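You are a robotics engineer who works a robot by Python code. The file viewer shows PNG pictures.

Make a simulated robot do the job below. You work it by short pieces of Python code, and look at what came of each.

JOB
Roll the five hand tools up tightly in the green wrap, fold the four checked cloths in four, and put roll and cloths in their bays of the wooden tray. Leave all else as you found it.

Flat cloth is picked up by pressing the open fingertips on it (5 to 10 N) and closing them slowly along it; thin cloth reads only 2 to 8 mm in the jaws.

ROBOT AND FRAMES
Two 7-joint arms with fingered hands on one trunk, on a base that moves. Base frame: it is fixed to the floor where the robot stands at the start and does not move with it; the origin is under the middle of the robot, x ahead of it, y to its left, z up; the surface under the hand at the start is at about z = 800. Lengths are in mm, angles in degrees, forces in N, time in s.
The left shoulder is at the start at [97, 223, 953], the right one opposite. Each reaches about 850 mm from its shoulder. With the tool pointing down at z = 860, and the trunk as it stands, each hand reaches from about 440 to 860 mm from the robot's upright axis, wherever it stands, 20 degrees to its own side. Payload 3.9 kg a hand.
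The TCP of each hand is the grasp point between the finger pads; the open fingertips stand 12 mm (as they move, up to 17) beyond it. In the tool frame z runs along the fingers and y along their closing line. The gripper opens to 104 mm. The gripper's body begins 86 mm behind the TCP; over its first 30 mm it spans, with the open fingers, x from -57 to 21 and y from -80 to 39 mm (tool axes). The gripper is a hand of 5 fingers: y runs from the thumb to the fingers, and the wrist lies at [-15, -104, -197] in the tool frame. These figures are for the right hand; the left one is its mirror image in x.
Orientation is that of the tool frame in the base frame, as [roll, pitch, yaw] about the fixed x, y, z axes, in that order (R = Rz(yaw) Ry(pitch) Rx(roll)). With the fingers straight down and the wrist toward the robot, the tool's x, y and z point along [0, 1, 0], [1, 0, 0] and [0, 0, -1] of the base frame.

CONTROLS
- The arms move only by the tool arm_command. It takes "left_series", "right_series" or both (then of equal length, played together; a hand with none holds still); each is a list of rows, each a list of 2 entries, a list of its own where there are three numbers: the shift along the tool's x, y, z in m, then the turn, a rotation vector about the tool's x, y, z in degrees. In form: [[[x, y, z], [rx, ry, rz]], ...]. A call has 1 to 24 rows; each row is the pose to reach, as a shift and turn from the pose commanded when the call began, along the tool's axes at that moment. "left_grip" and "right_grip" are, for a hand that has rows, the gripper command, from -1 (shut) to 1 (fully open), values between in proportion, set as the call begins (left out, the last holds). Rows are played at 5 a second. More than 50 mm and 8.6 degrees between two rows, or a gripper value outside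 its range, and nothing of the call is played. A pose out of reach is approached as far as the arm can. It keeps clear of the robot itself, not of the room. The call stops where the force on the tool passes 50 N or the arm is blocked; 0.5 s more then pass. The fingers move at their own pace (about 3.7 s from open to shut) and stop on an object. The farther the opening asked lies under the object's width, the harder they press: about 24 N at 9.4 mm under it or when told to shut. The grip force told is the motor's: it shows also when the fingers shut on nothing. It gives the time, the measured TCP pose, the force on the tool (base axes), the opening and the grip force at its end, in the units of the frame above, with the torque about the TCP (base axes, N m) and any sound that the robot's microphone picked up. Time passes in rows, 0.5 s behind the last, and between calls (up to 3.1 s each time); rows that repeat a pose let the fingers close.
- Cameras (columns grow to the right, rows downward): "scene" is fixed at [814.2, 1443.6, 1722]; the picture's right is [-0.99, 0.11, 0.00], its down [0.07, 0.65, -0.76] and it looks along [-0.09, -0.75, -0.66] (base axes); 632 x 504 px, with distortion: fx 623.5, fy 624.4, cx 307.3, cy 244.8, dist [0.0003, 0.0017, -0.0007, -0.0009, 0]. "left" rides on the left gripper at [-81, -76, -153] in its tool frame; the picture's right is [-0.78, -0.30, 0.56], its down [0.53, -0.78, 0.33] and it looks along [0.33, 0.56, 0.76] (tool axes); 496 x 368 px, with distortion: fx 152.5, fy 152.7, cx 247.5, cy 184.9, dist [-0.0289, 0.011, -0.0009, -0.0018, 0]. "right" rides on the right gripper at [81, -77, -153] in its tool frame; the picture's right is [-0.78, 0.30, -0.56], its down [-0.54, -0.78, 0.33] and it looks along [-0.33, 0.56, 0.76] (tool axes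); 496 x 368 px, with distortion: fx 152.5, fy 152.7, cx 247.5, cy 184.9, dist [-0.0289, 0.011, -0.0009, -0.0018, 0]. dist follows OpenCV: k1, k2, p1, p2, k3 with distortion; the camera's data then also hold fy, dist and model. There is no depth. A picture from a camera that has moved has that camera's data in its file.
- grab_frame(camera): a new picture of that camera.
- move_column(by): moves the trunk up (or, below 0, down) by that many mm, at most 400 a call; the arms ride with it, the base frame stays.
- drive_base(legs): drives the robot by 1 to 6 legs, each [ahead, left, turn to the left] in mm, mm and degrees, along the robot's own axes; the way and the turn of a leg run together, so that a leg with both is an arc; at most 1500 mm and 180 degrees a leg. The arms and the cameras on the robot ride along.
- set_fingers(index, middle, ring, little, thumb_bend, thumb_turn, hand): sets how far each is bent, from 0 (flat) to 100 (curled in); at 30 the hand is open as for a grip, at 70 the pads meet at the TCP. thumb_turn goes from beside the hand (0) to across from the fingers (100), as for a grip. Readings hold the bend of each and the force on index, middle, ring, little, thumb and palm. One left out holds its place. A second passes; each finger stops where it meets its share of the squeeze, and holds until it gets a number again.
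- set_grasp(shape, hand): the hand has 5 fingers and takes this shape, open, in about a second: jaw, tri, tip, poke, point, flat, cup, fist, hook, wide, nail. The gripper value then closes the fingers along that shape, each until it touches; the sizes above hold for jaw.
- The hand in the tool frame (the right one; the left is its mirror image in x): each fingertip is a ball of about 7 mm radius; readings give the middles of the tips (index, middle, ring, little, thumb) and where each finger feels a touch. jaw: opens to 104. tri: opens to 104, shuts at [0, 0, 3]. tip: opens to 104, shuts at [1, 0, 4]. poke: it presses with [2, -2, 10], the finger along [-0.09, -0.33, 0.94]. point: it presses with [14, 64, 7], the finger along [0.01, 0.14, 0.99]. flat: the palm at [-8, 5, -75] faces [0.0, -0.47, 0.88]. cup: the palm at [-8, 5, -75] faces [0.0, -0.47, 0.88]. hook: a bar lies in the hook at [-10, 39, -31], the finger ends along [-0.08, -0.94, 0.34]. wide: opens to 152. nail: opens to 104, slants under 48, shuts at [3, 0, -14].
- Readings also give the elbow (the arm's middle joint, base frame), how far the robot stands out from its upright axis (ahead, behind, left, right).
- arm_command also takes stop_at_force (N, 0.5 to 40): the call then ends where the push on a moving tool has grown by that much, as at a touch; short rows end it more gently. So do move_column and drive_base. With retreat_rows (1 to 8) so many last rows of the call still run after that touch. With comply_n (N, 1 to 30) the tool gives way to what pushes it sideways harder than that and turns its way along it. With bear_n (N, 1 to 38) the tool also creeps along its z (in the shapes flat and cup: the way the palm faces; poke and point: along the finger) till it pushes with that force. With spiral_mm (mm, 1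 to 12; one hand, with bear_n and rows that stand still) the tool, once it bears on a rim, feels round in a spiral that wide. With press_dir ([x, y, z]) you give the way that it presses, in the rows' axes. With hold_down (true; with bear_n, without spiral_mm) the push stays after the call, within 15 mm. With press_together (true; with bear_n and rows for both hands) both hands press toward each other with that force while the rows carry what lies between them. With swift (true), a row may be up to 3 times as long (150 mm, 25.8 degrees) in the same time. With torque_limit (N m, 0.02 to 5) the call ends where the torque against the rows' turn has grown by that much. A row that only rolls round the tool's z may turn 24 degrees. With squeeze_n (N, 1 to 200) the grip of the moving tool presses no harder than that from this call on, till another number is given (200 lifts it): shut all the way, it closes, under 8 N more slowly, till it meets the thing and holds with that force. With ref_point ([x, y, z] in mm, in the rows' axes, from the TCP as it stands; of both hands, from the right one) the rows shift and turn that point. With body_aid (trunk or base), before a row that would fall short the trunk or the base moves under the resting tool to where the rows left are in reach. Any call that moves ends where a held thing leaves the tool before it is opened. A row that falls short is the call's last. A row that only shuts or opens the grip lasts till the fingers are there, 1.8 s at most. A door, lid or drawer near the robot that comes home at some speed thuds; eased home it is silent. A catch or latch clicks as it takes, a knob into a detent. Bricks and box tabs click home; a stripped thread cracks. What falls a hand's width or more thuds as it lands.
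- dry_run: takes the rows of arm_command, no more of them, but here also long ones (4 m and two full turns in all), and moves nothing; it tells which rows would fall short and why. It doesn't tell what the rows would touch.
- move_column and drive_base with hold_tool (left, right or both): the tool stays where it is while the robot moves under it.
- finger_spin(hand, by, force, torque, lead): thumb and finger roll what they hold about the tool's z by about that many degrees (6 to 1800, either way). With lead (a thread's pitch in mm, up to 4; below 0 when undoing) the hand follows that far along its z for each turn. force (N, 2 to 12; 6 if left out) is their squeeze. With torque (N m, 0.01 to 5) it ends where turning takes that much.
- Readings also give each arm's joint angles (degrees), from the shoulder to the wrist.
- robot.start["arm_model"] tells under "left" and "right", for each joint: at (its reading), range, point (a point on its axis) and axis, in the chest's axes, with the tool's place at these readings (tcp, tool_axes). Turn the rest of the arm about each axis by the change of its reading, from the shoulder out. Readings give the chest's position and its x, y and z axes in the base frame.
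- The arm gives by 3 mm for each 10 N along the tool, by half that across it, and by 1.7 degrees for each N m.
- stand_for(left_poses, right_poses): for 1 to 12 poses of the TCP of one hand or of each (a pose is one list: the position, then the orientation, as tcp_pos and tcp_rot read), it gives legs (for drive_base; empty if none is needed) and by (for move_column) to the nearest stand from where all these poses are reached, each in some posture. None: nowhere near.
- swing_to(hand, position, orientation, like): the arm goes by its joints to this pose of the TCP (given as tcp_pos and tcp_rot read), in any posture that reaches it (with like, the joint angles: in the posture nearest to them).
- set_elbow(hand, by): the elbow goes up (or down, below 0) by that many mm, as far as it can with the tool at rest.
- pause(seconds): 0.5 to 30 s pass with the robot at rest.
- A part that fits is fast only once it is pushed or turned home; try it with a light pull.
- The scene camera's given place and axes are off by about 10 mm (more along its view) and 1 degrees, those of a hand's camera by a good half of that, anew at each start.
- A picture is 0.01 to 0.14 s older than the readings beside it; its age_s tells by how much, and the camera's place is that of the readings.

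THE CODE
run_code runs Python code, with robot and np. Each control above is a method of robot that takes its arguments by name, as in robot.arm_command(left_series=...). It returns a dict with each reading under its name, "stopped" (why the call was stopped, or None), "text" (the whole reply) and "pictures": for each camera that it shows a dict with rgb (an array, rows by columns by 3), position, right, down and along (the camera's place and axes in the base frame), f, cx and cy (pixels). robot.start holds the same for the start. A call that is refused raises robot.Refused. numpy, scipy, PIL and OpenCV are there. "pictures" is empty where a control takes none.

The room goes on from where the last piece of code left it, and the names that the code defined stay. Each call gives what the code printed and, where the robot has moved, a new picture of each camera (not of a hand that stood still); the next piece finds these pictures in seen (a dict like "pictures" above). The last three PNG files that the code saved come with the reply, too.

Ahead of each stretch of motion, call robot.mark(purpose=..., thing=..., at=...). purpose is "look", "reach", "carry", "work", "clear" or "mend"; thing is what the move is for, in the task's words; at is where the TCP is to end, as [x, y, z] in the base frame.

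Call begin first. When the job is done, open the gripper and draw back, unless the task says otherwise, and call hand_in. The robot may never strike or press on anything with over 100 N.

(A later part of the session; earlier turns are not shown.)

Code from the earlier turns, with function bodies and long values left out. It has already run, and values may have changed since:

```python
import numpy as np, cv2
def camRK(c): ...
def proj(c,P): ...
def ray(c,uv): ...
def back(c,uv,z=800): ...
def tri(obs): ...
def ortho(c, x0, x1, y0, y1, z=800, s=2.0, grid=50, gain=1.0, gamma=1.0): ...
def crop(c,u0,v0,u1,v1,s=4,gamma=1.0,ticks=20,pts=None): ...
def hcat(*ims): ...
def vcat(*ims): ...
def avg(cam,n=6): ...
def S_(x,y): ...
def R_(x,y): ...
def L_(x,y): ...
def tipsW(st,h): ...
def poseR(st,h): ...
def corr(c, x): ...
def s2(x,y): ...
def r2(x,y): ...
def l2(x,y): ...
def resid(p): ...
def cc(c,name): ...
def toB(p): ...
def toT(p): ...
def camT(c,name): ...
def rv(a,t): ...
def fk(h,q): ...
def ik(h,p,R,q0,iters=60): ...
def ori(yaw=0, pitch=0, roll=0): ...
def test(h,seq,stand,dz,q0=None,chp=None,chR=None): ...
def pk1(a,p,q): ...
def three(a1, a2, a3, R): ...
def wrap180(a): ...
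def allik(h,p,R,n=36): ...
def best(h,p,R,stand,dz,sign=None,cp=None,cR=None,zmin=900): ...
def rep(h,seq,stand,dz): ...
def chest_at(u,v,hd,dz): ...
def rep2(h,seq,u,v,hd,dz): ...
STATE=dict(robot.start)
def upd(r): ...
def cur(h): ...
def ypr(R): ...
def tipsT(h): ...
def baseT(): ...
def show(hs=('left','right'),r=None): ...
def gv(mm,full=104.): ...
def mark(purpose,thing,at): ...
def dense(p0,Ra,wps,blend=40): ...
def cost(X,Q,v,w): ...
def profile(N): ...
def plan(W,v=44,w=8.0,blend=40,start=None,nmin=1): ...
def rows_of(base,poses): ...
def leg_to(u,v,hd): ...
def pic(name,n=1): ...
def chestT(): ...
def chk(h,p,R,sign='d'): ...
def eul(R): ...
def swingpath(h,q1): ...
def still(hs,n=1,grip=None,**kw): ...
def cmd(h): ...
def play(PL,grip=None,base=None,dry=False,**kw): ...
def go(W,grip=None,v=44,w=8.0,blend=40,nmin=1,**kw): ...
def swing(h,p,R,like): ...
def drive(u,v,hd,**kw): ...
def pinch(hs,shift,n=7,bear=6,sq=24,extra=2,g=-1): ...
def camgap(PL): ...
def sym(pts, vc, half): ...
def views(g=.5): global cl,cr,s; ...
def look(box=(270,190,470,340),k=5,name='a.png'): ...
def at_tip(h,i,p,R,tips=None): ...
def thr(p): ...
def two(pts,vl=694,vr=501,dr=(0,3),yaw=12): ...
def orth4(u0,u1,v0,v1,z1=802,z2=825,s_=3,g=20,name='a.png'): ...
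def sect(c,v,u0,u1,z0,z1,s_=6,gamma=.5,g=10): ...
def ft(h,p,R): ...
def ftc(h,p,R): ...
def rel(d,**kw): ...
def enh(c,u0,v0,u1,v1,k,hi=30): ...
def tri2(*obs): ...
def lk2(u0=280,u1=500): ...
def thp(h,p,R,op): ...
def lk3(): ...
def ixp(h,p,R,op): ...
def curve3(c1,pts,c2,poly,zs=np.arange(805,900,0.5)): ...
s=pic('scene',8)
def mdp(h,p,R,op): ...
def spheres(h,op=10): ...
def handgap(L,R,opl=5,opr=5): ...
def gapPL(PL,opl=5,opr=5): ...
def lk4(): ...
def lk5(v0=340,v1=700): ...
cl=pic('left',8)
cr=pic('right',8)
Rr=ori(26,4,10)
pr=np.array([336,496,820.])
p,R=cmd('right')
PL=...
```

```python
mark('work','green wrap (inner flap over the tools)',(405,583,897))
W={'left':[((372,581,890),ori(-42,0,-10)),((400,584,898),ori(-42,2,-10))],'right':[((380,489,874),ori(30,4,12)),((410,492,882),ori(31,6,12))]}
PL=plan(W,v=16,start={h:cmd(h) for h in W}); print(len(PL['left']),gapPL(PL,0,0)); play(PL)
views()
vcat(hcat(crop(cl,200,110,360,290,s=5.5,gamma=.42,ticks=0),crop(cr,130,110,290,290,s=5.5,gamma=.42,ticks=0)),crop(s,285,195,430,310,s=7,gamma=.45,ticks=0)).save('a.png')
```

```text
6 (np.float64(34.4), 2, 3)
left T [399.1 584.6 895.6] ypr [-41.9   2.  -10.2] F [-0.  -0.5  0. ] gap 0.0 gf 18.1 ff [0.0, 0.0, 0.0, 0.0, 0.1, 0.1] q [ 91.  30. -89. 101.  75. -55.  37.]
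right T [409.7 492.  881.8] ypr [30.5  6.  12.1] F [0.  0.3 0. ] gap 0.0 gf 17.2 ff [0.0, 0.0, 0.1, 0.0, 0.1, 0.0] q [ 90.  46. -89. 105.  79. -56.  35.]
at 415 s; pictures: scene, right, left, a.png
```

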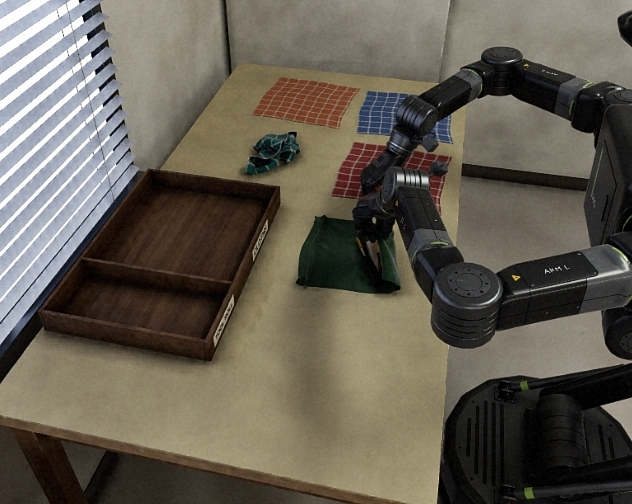

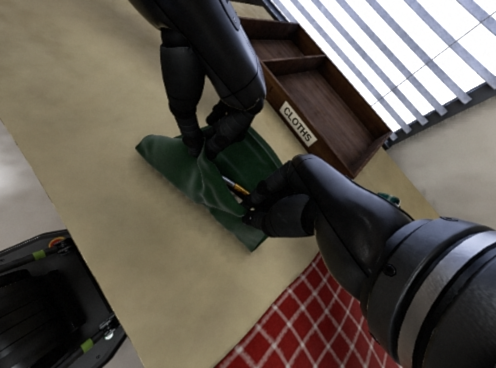

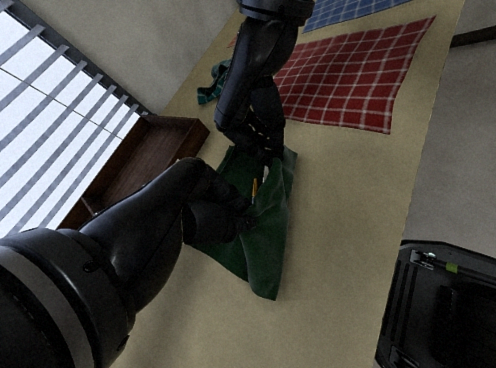

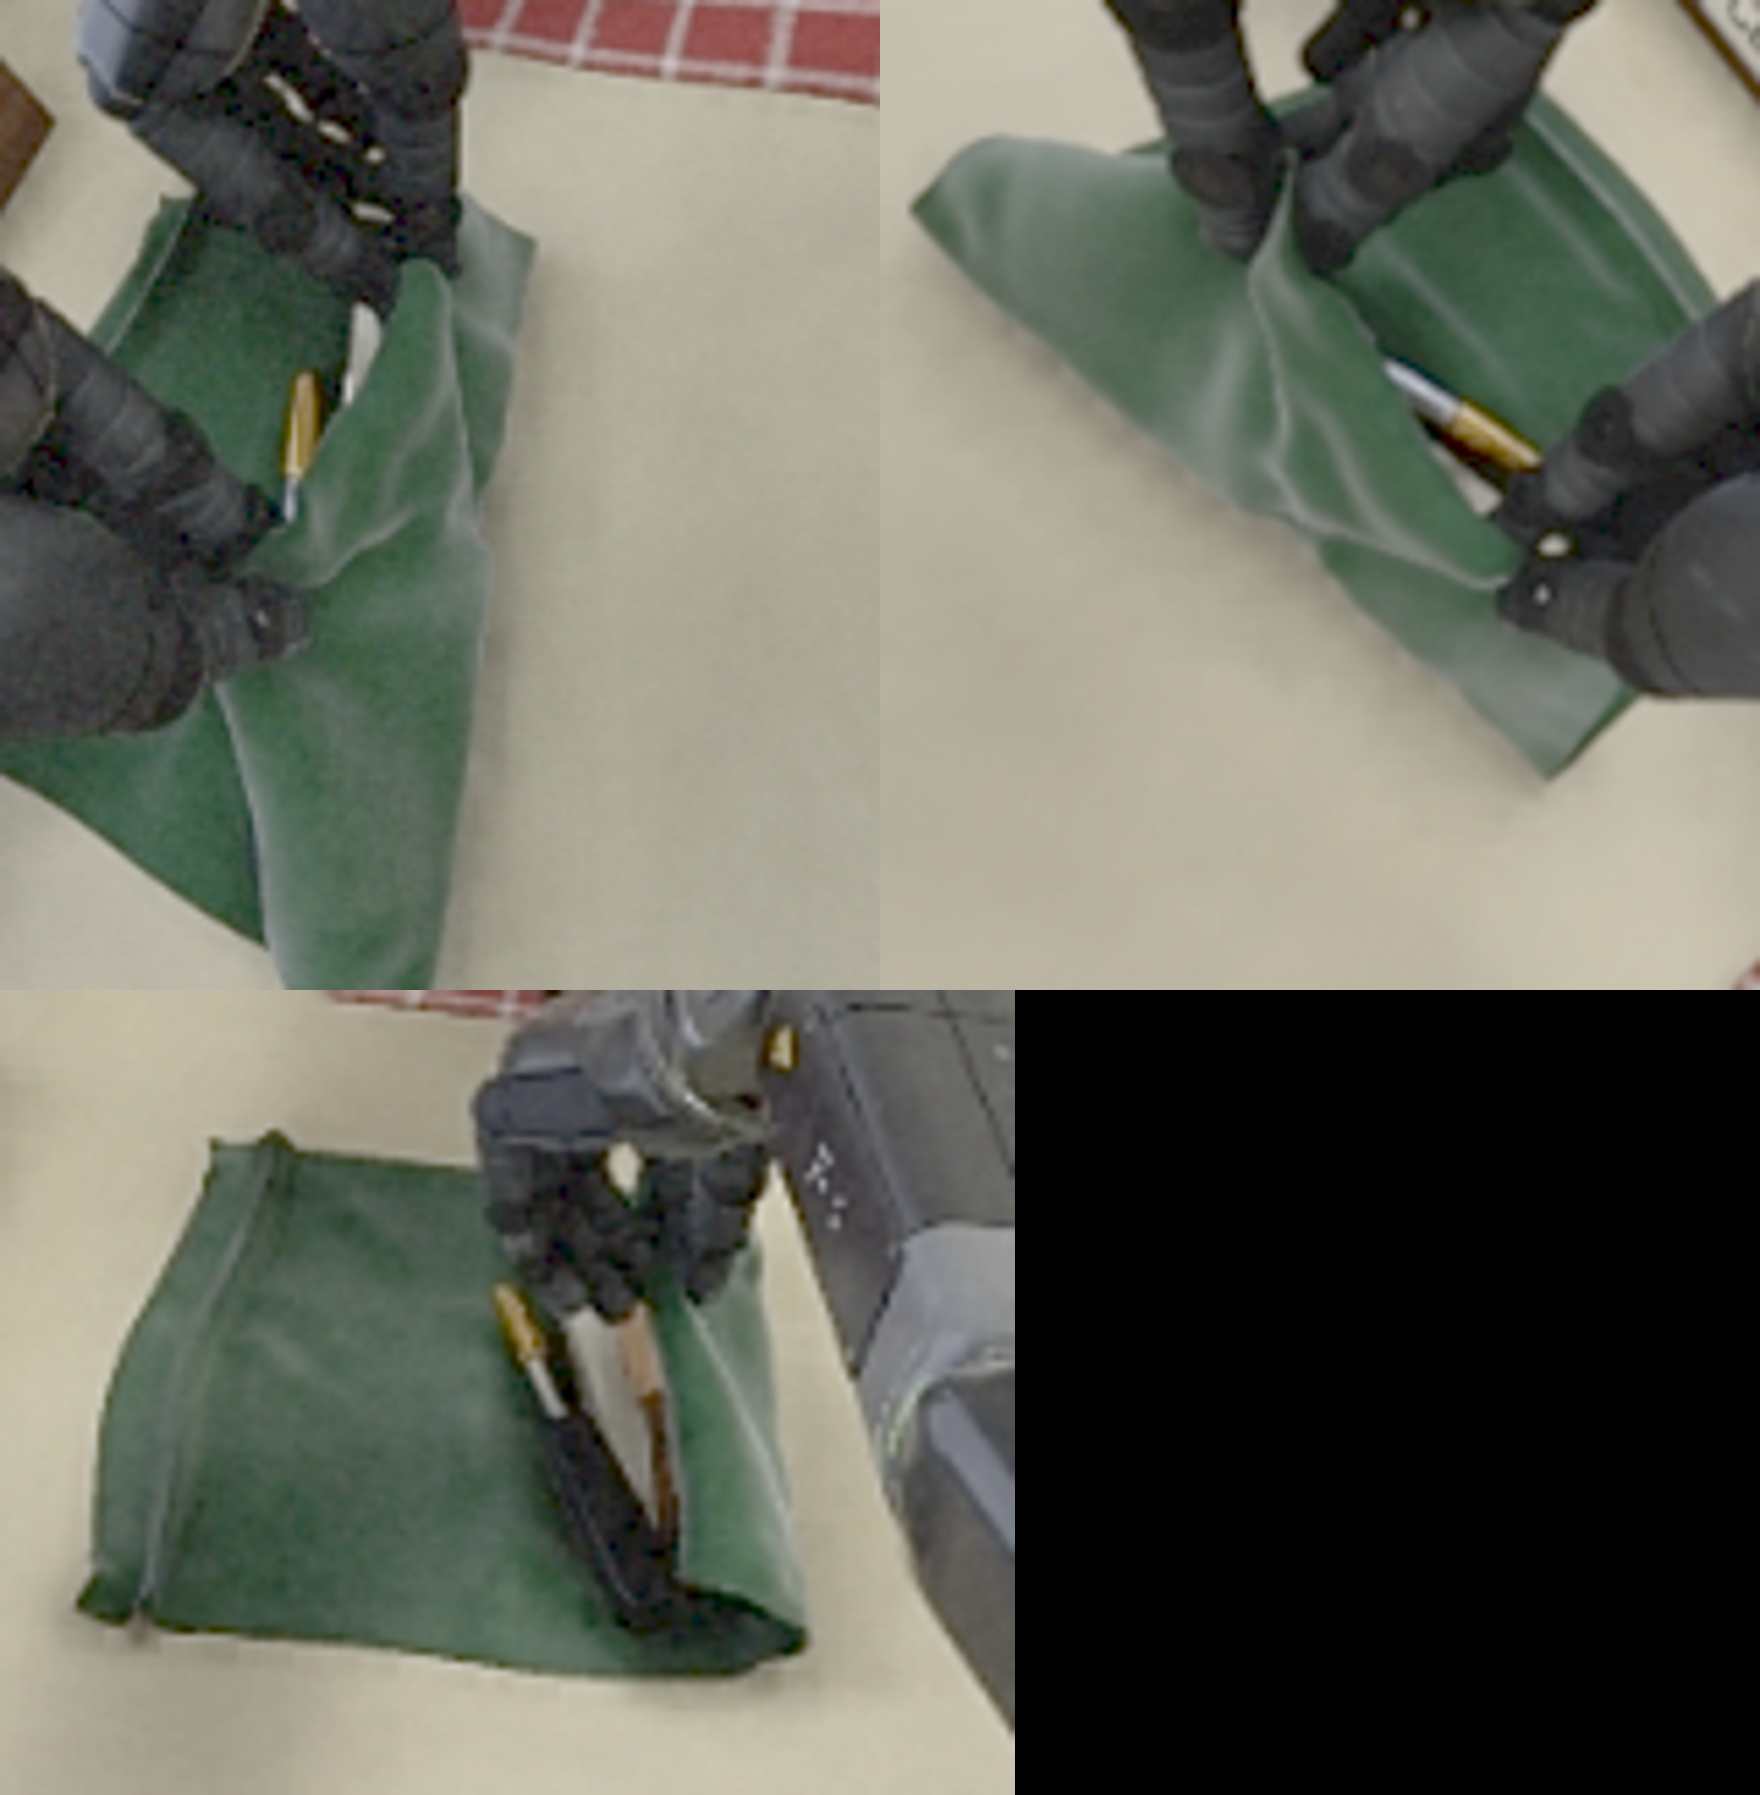

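```python
vcat(hcat(ortho(cl,310,480,420,720,z=808,s=3,gamma=.45,grid=20),ortho(cr,310,480,420,720,z=808,s=3,gamma=.45,grid=20)),hcat(ortho(s,310,620,420,720,z=808,s=3,gamma=.45,grid=20),sect(s,660,320,470,795,900))).save('a.png')
```

```text
at 415 s; pictures: a.png
```

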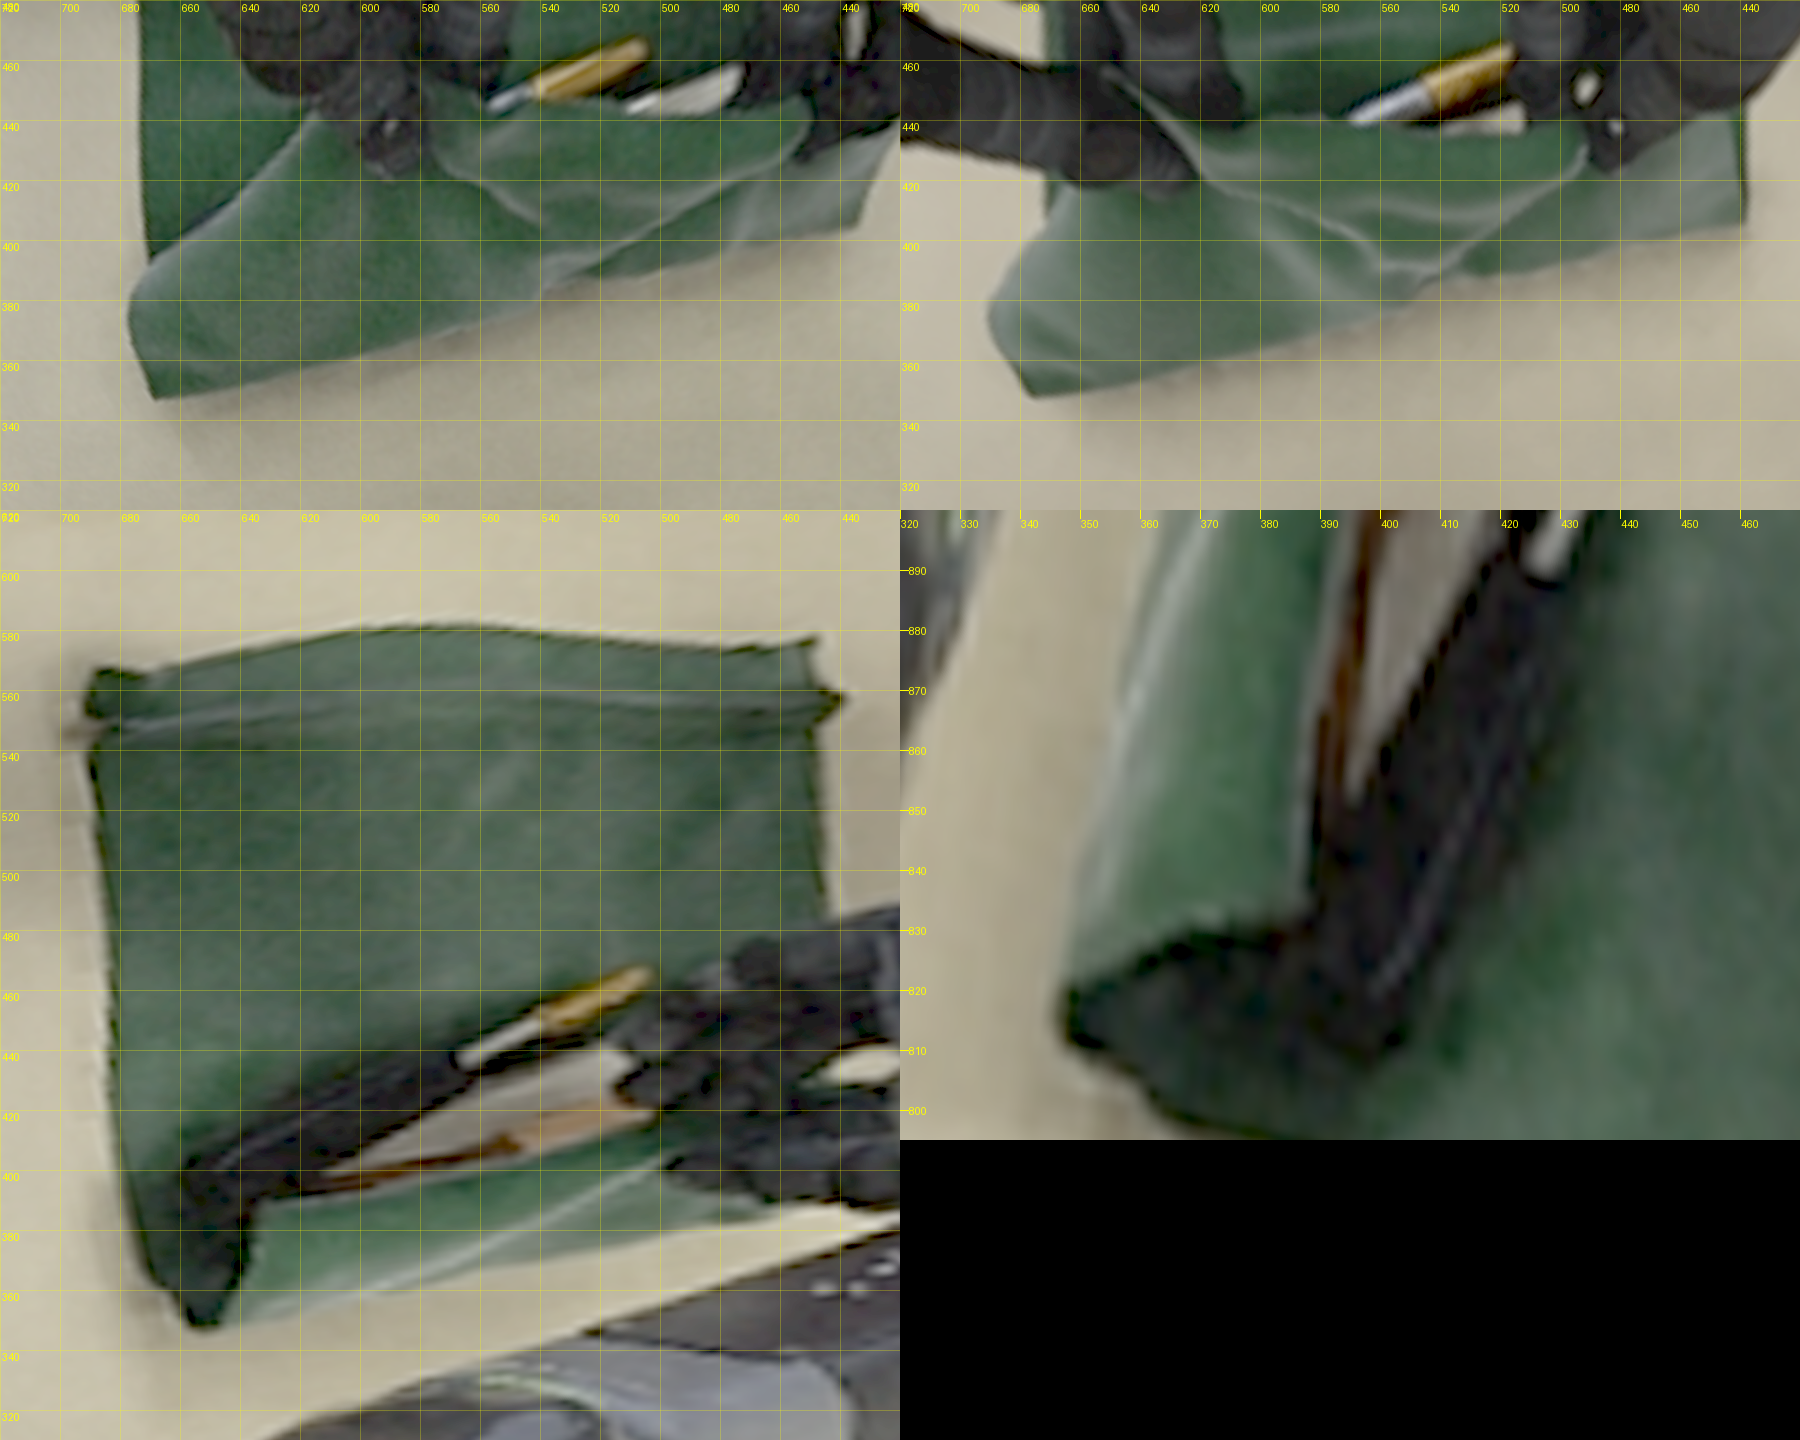

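```python
W={'left':[((412,582,914),ori(-42,2,-11)),((428,578,918),ori(-42,4,-12))],'right':[((418,492,872),ori(32,6,13))]}
PL=plan(W,v=14,start={h:cmd(h) for h in W}); print(len(PL['left']),gapPL(PL,0,0)); play(PL)
def lk6(u0=320,u1=490):
    views()
    vcat(hcat(ortho(cl,u0,u1,420,720,z=808,s=3,gamma=.45,grid=20),ortho(cr,u0,u1,420,720,z=808,s=3,gamma=.45,grid=20)),hcat(ortho(s,310,620,420,720,z=808,s=3,gamma=.45,grid=20),crop(s,285,190,430,310,s=6.2,gamma=.45,ticks=0))).save('a.png')
lk6()
```

```text
4 (np.float64(30.8), 2, 4)
left T [426.9 578.9 915.1] ypr [-42.    4.2 -12.3] F [-0.3 -0.6 -0.8] gap 0.0 gf 18.3 ff [0.1, 0.0, 0.1, 0.0, 0.0, 0.1] q [ 92.  26. -86.  92.  83. -58.  29.]
right T [417.6 492.1 871.4] ypr [31.6  5.8 12.7] F [0.2 0.7 0.9] gap 0.0 gf 17.9 ff [0.1, 0.0, 0.0, 0.0, 0.1, 0.0] q [ 89.  45. -89. 102.  80. -54.  32.]
at 417 s; pictures: scene, right, left, a.png
```

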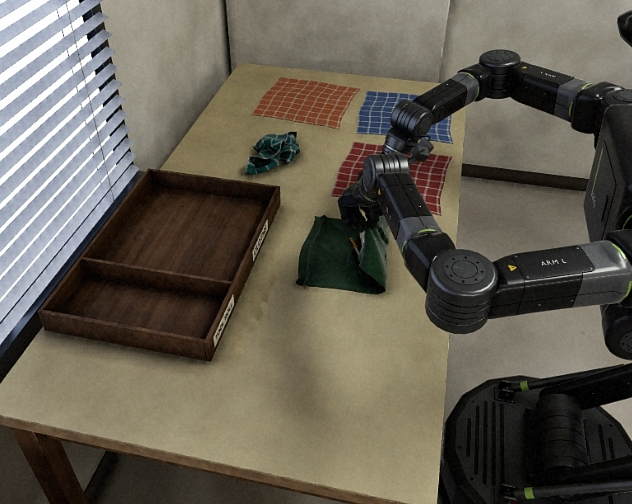

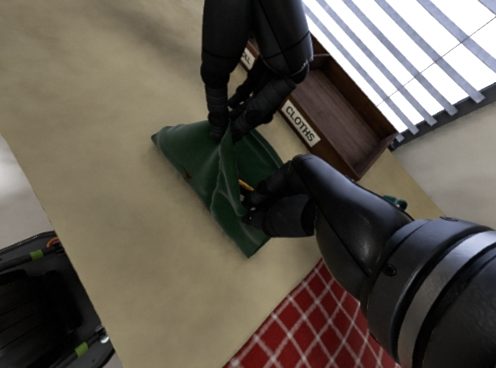

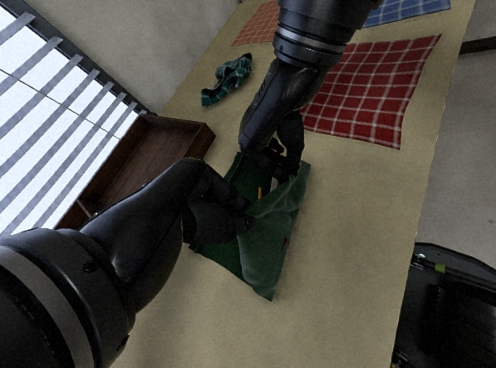

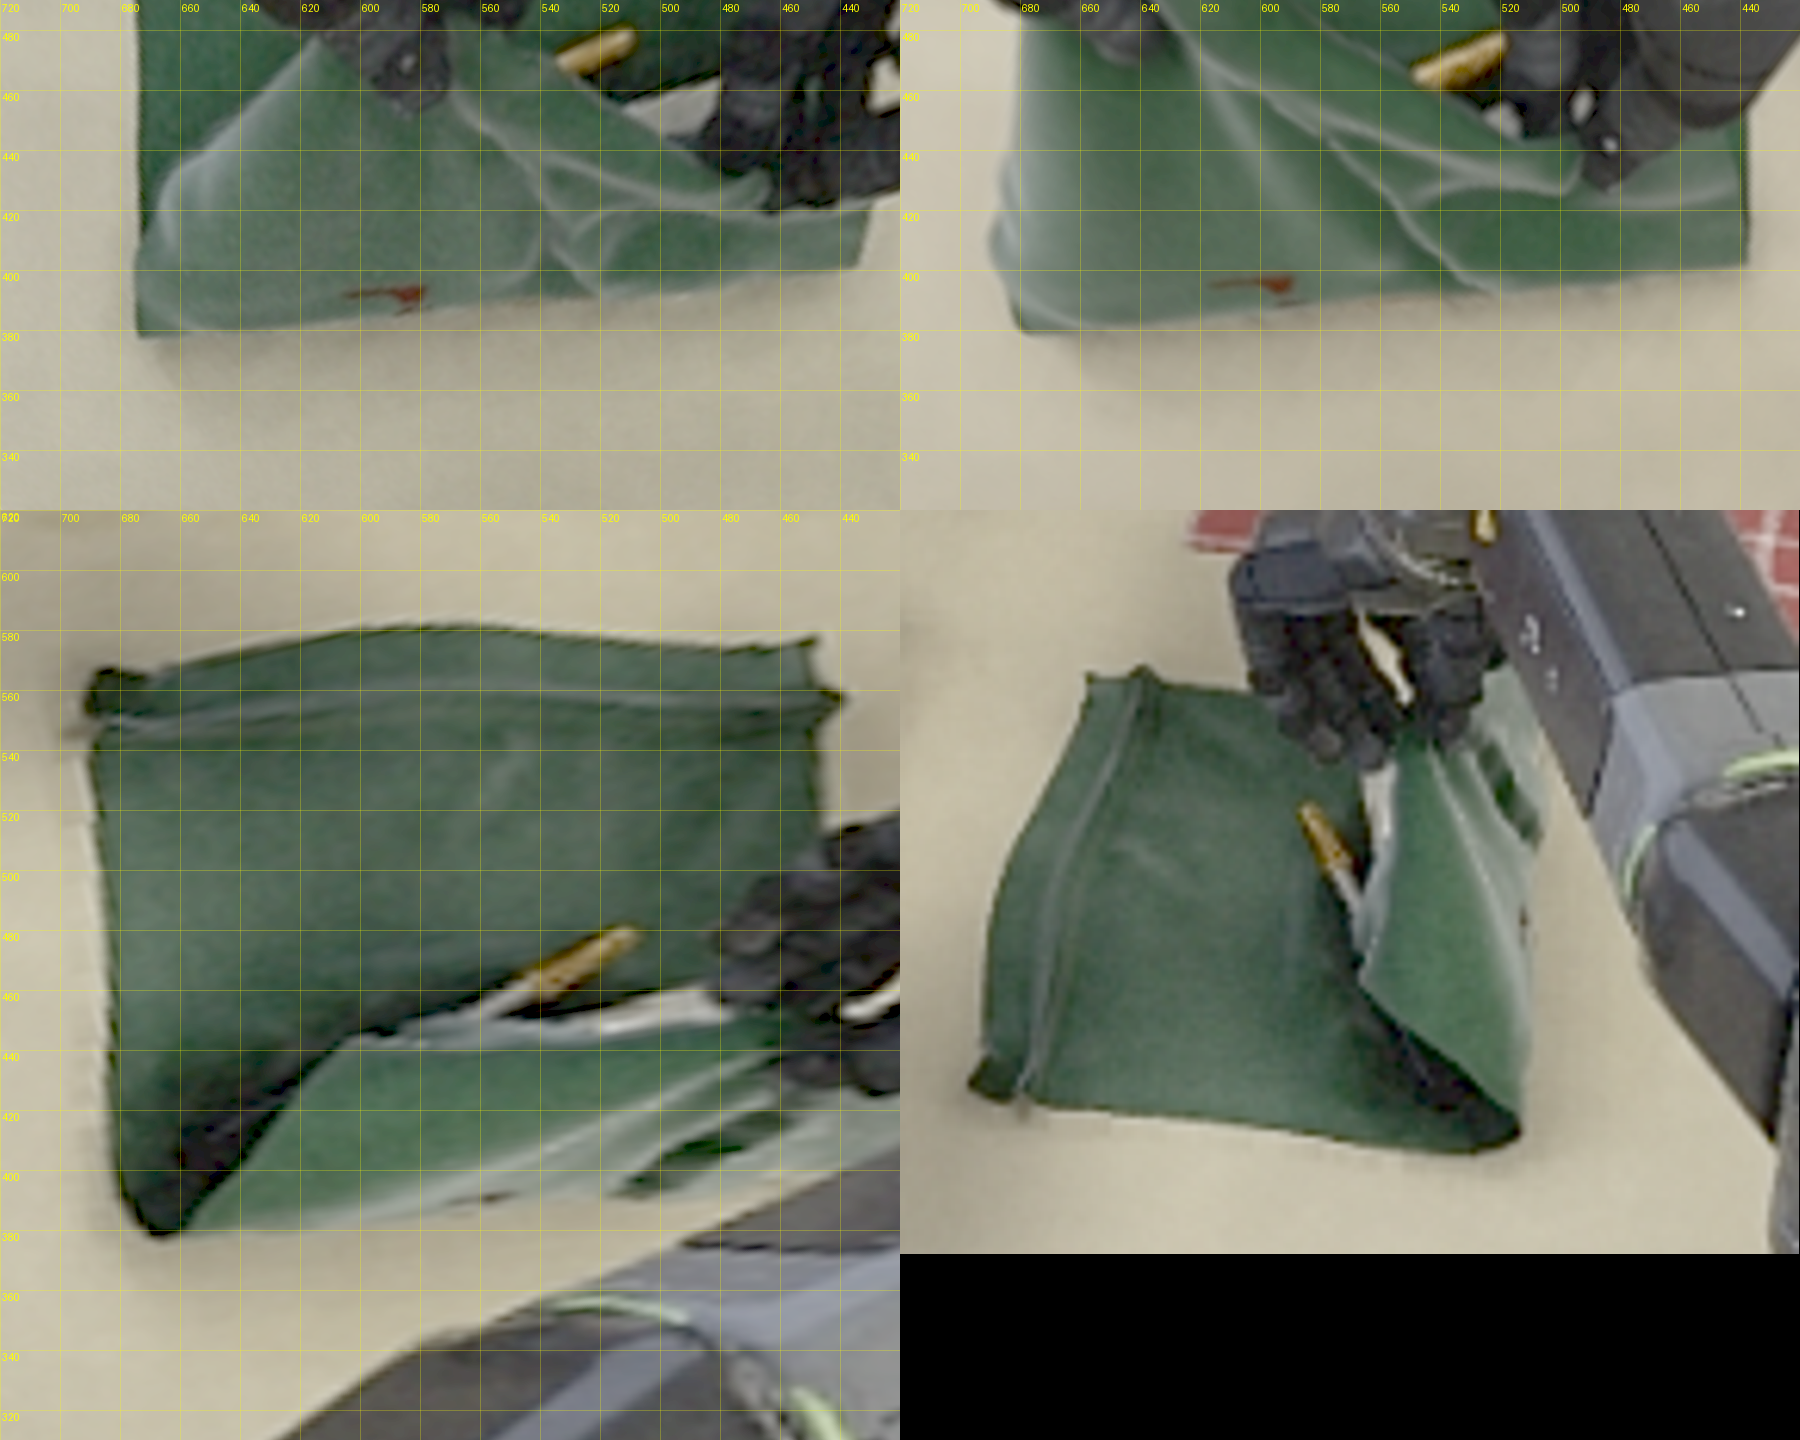

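```python
mark('work','green wrap (inner flap over the tools)',(467,584,826))
W={'left':[((451,580,896),ori(-42,6,-12)),((471,583,862),ori(-42,10,-12)),((468,585,826),ori(-42,12,-12))],'right':[((440,491,864),ori(32,8,13)),((451,490,846),ori(32,10,13))]}
PL=plan(W,v=22,start={h:cmd(h) for h in W}); print(len(PL['left']),gapPL(PL,0,0))
if gapPL(PL,0,0)[0]>14: play(PL,stop_at_force=6)
lk6(350,520)
```

```text
7 (np.float64(29.1), 2, 3)
left T [466.9 584.7 824. ] ypr [-42.1  11.8 -12.2] F [-0.7 -3.   1.3] gap 0.0 gf 17.9 ff [0.1, 0.1, 0.0, 0.1, 0.0, 0.0] q [ 85.  17. -89.  71.  87. -58.  16.]
right T [450.6 490.5 845.1] ypr [31.5 10.1 13.1] F [ 0.6  3.3 -1. ] gap 0.0 gf 18.7 ff [0.0, 0.0, 0.1, 0.0, 0.0, 0.0] q [ 87.  39. -89.  89.  85. -56.  24.]
at 422 s; pictures: scene, right, left, a.png
```

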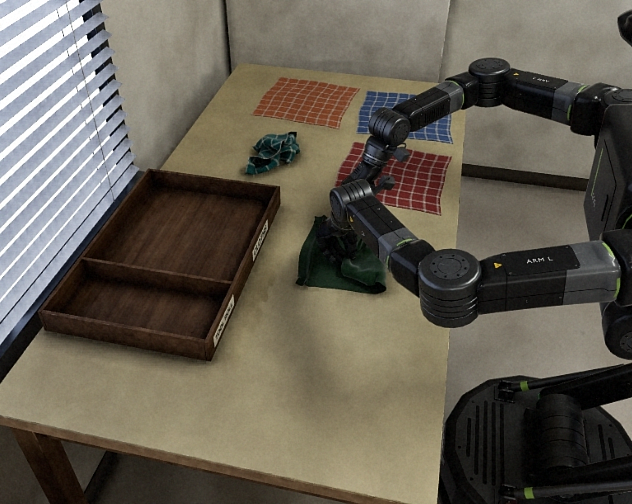

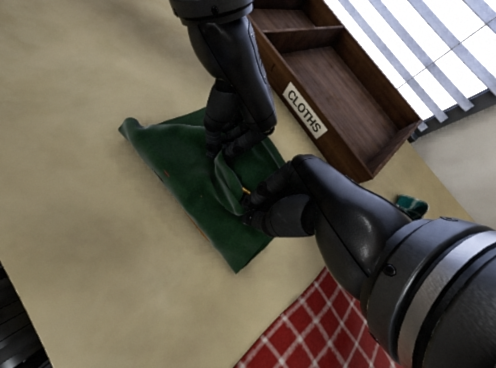

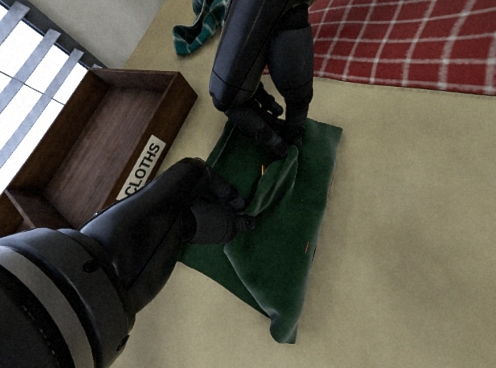

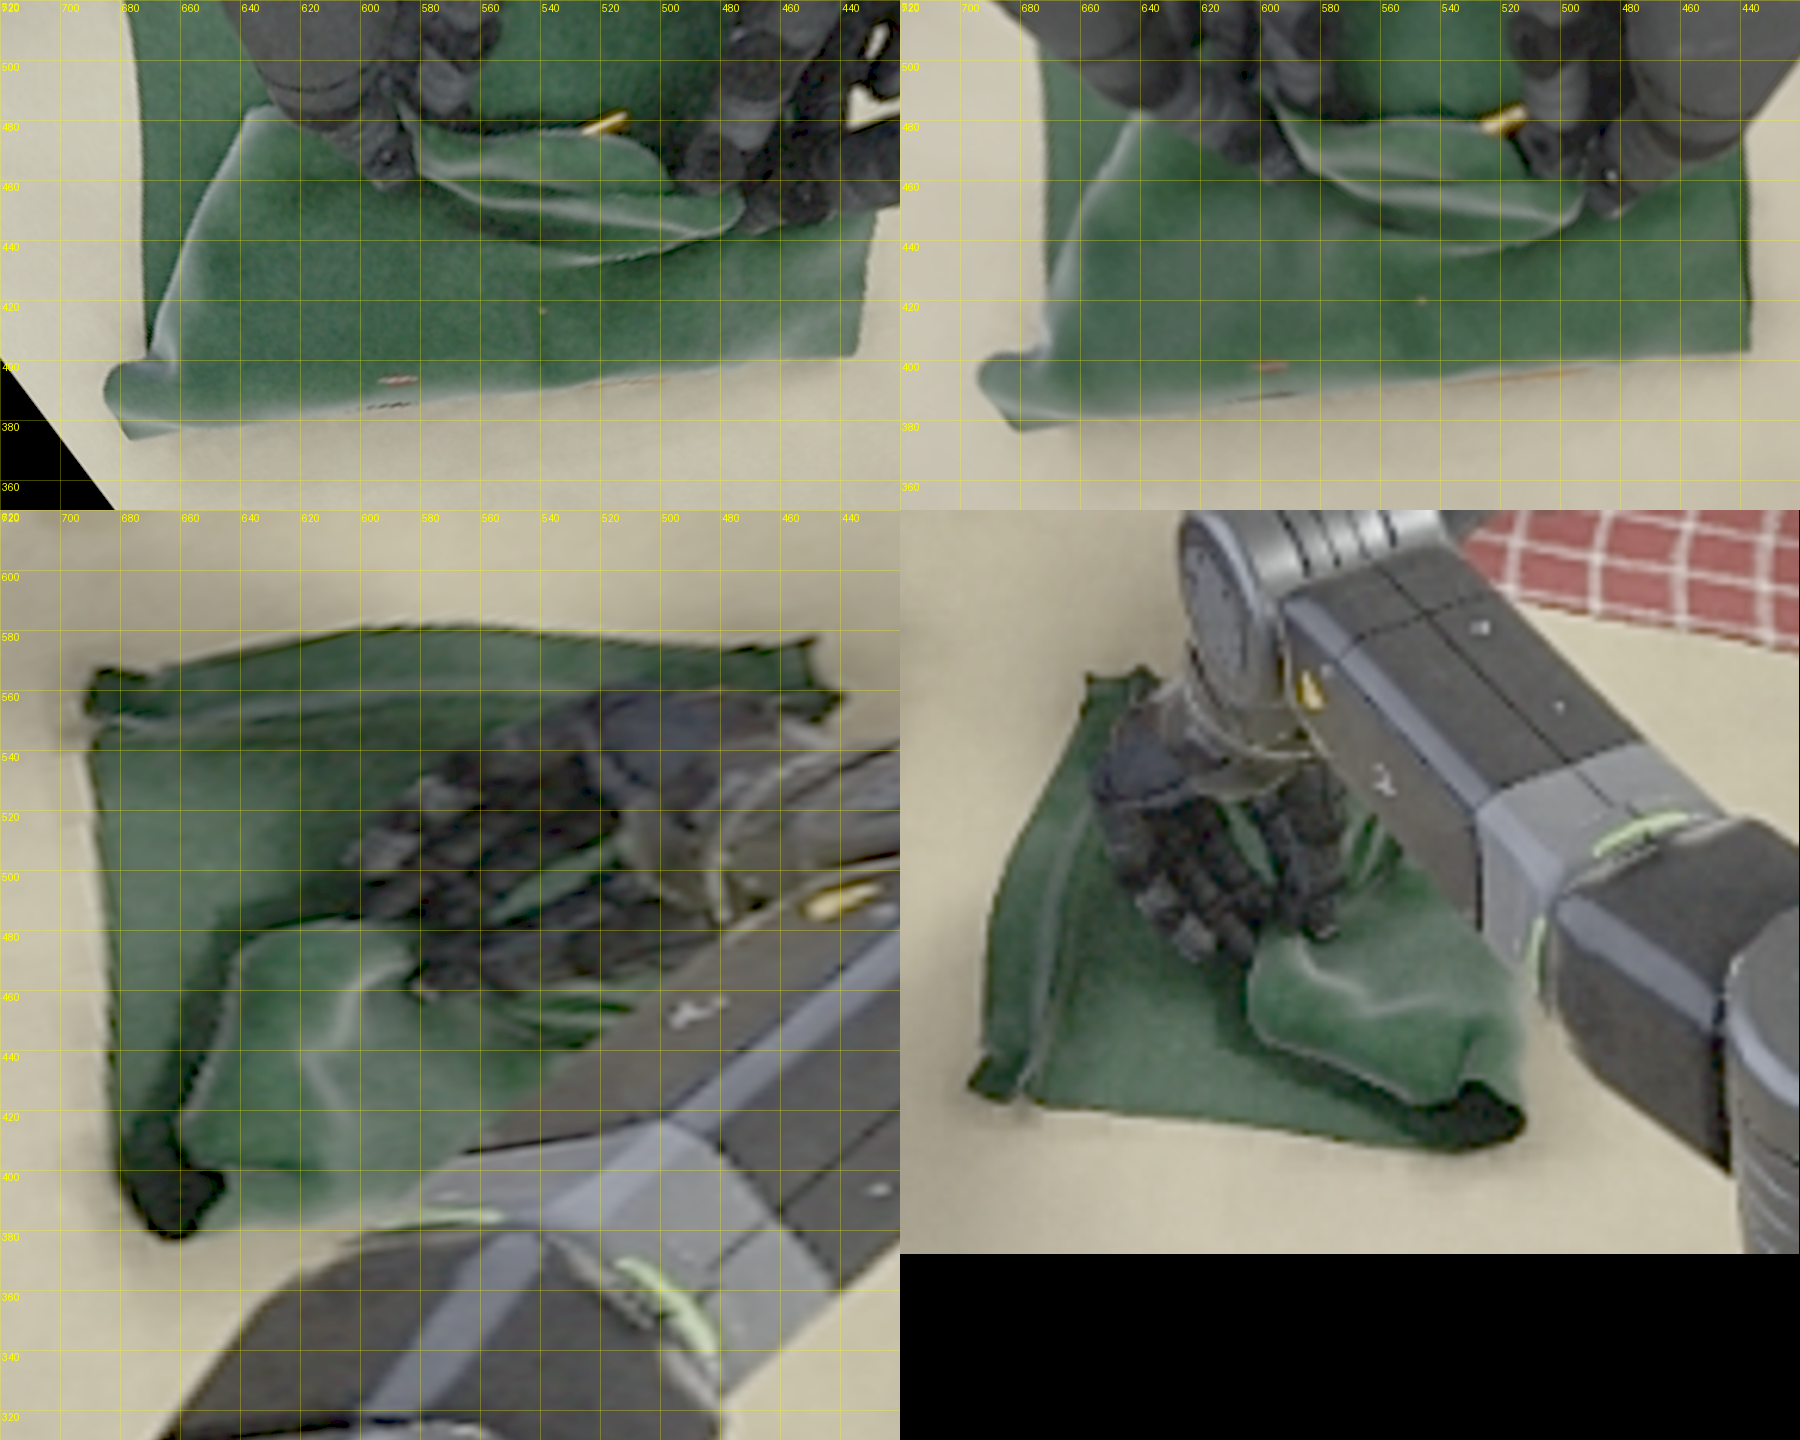

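```python
W={'left':[((451,584,823),ori(-42,12,-12))],'right':[((443,493,843),ori(32,10,13))]}
PL=plan(W,v=12,start={h:cmd(h) for h in W}); print(len(PL['left']),gapPL(PL,0,0))
Rt=ori(20,-14,6)
pR,_=thp('right',(500,520,835),Rt,37)
W2={'left':[((470,590,860),ori(-35,8,-10)),((520,640,885),ori(-15,0,-4))],'right':[((455,486,866),ori(30,6,12)),(pR+np.array([0,-15,22]),ori(22,-8,8))]}
st={h:PL[h][-1] for h in PL}
pre={h:[(st[h][0]+np.array(d),st[h][1]) for d in ([(2,-1,0),(5,-3,2)] if h=='left' else [(0,0,0),(1,0,2)])] for h in PL}
P2=plan(W2,v=36,start={h:pre[h][-1] for h in pre})
P2={h:pre[h]+P2[h] for h in pre}
print([handgap(a,b,min(37,6*i),min(37,6*i))[0] for i,(a,b) in enumerate(zip(P2['left'],P2['right']))])
```

```text
2 (np.float64(25.4), 3, 2)
[np.float64(25.0), np.float64(21.6), np.float64(30.5), np.float64(36.7), np.float64(31.9), np.float64(27.9), np.float64(25.7), np.float64(24.9)]
at 422 s; pictures: none, as the robot has not moved
```

```python
play(PL)
mark('clear','green wrap (inner flap)',(520,640,885))
play(P2,grip={'left':gv(37),'right':gv(37)})
lk6(350,610)
```

```text
left T [450.4 585.  821.2] ypr [-42.   11.9 -12.1] F [ 0.9 -1.1  1.8] gap 0.0 gf 18.1 ff [0.0, 0.0, 0.0, 0.1, 0.0, 0.0] q [ 85.  19. -89.  76.  84. -58.  19.]
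right T [442.6 492.4 842.3] ypr [31.4 10.1 13.1] F [ 0.2  1.5 -0.7] gap 0.0 gf 17.7 ff [0.0, 0.1, 0.0, 0.1, 0.0, 0.0] q [ 86.  40. -89.  91.  84. -56.  26.]
left T [519.5 641.7 882.5] ypr [-14.7   0.   -4.1] F [-0.2 -0.2 -0.1] gap 38.1 gf 0.1 ff [0.1, 0.0, 0.0, 0.1, 0.0, 0.0] q [ 93.  26. -94.  85.  62. -58.  55.]
right T [523.7 512.8 865.6] ypr [21.7 -7.9  7.8] F [-0.5 -0.4 -0.3] gap 35.7 gf 0.0 ff [0.0, 0.0, 0.0, 0.1, 0.1, 0.1] q [ 86.  37. -89.  90.  59. -44.  44.]
at 425 s; pictures: scene, right, left, a.png
```

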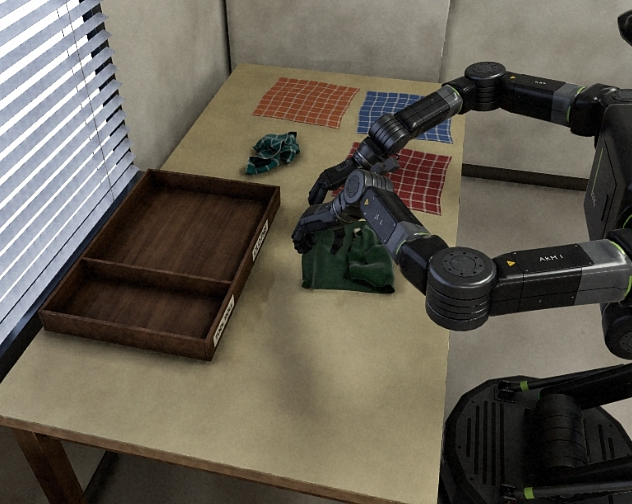

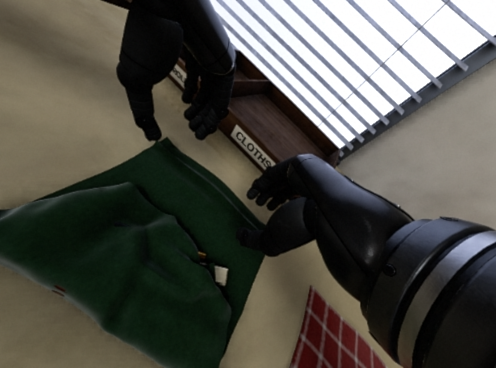

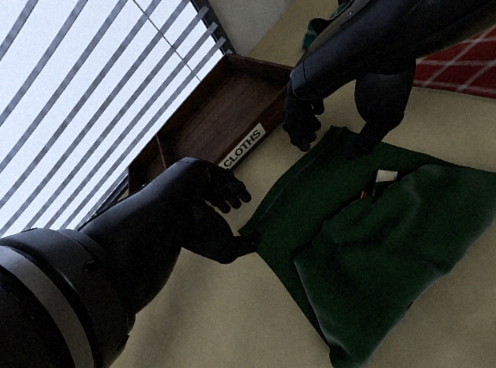

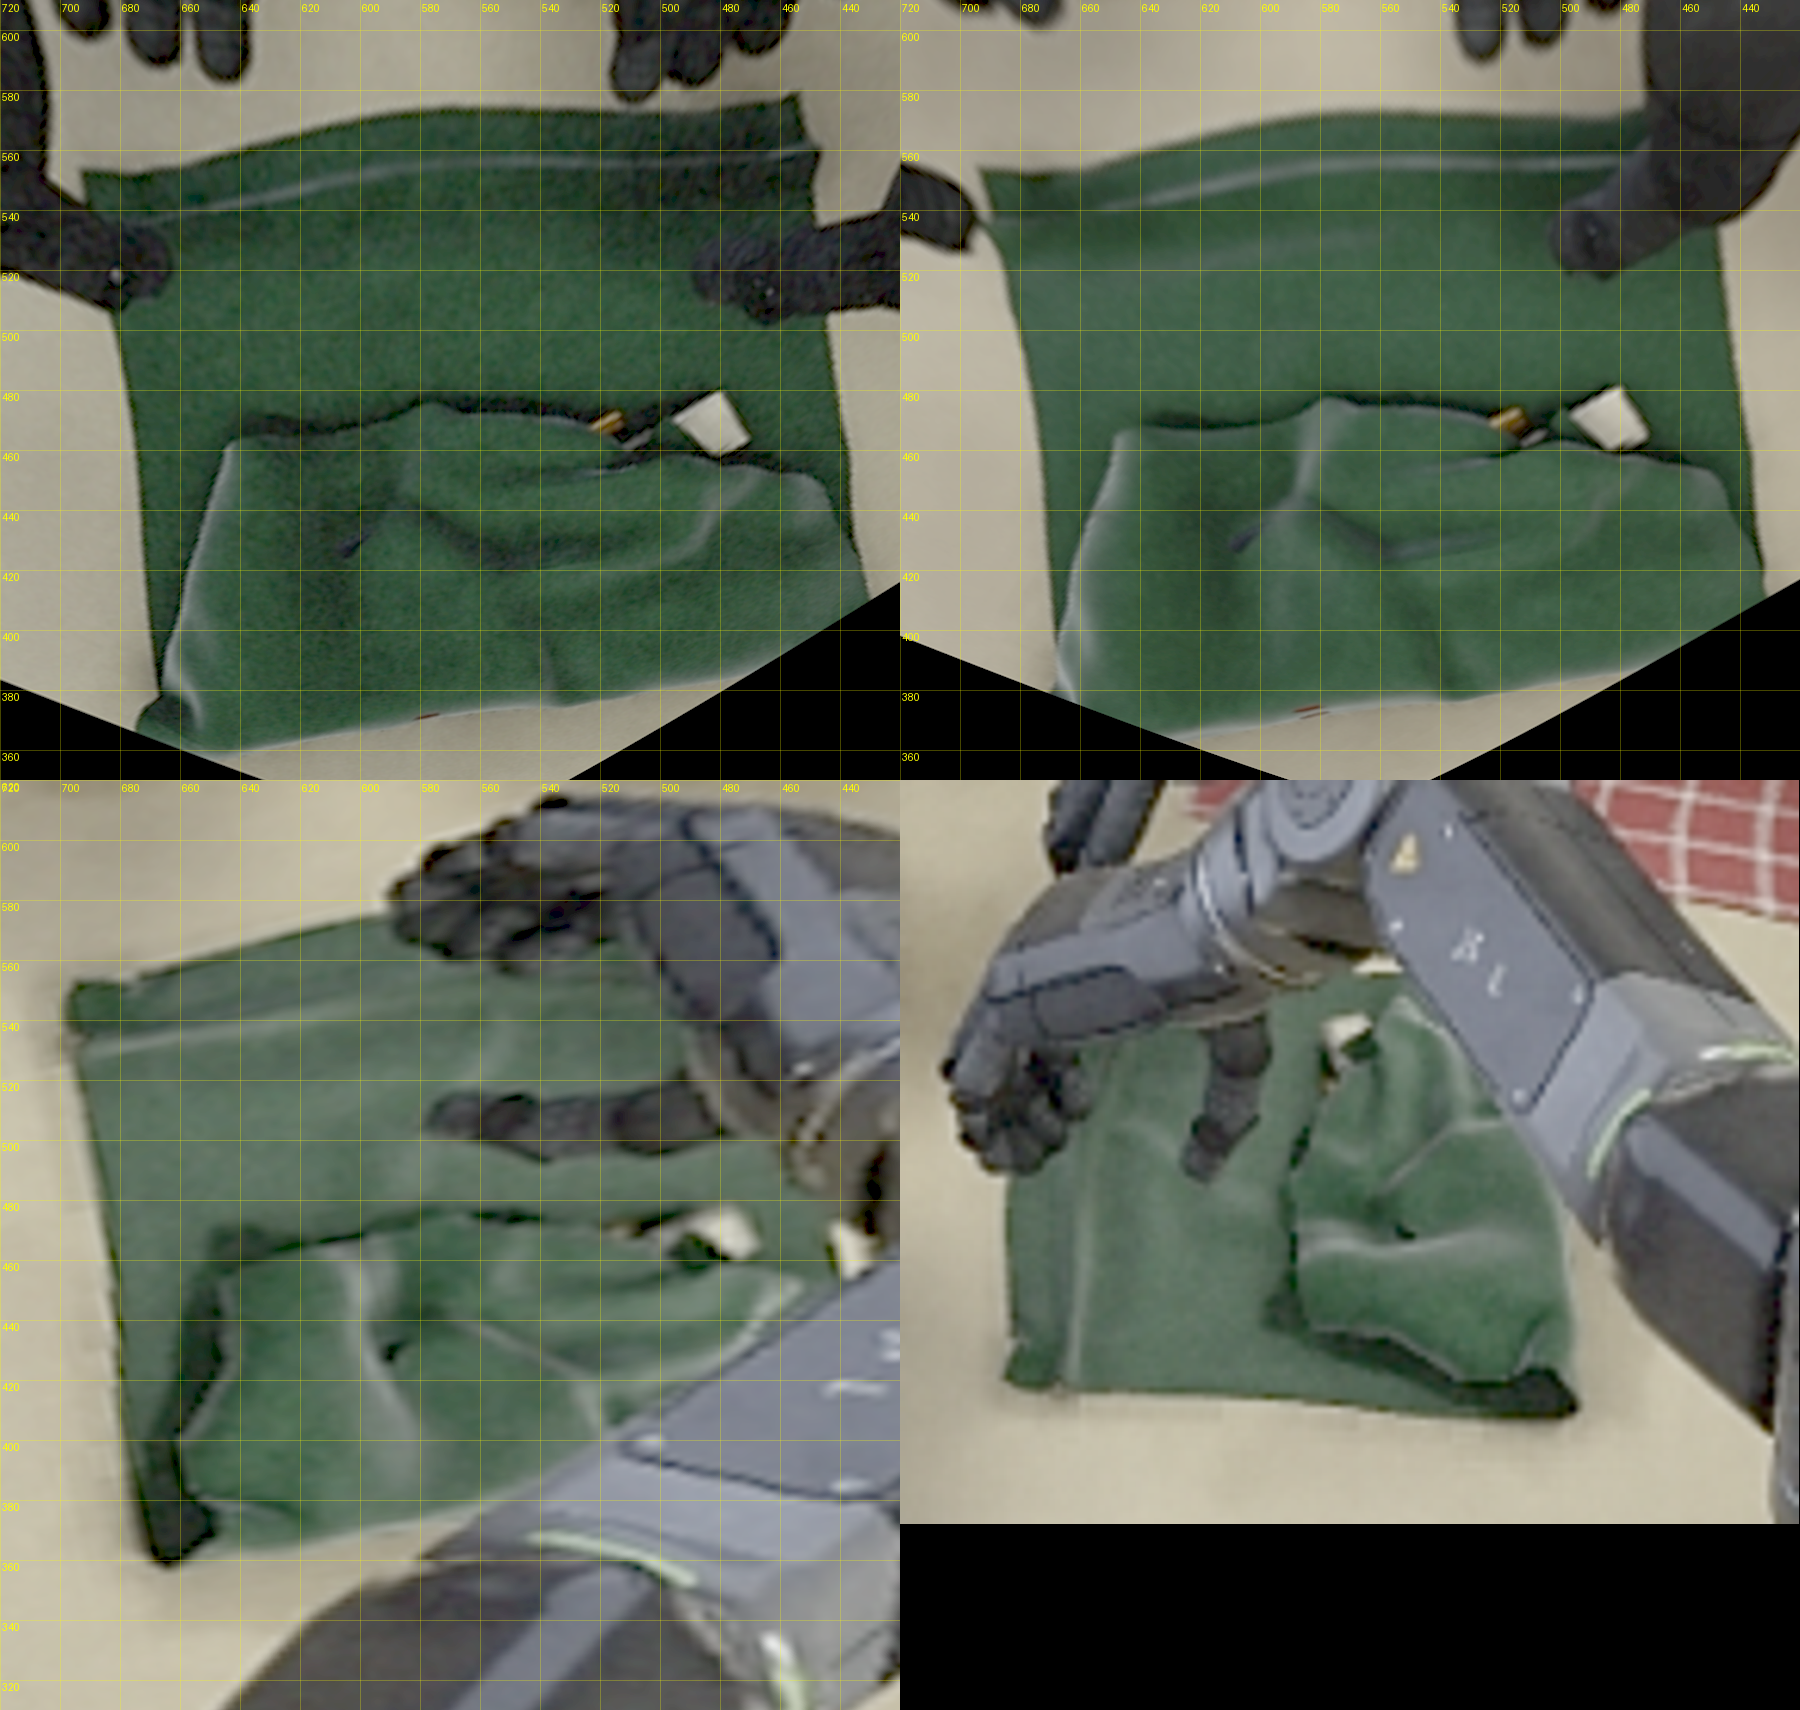

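```python
cl=pic('left',8); cr=pic('right',8)
vcat(hcat(crop(cl,330,140,420,230,s=10,gamma=.4,ticks=10),crop(cr,165,225,255,315,s=10,gamma=.42,ticks=10)),hcat(crop(cl,260,110,496,368,s=3.5,gamma=.4,ticks=0),crop(cr,0,120,280,368,s=3.5,gamma=.42,ticks=0))).save('a.png')
```

```text
at 425 s; pictures: a.png
```

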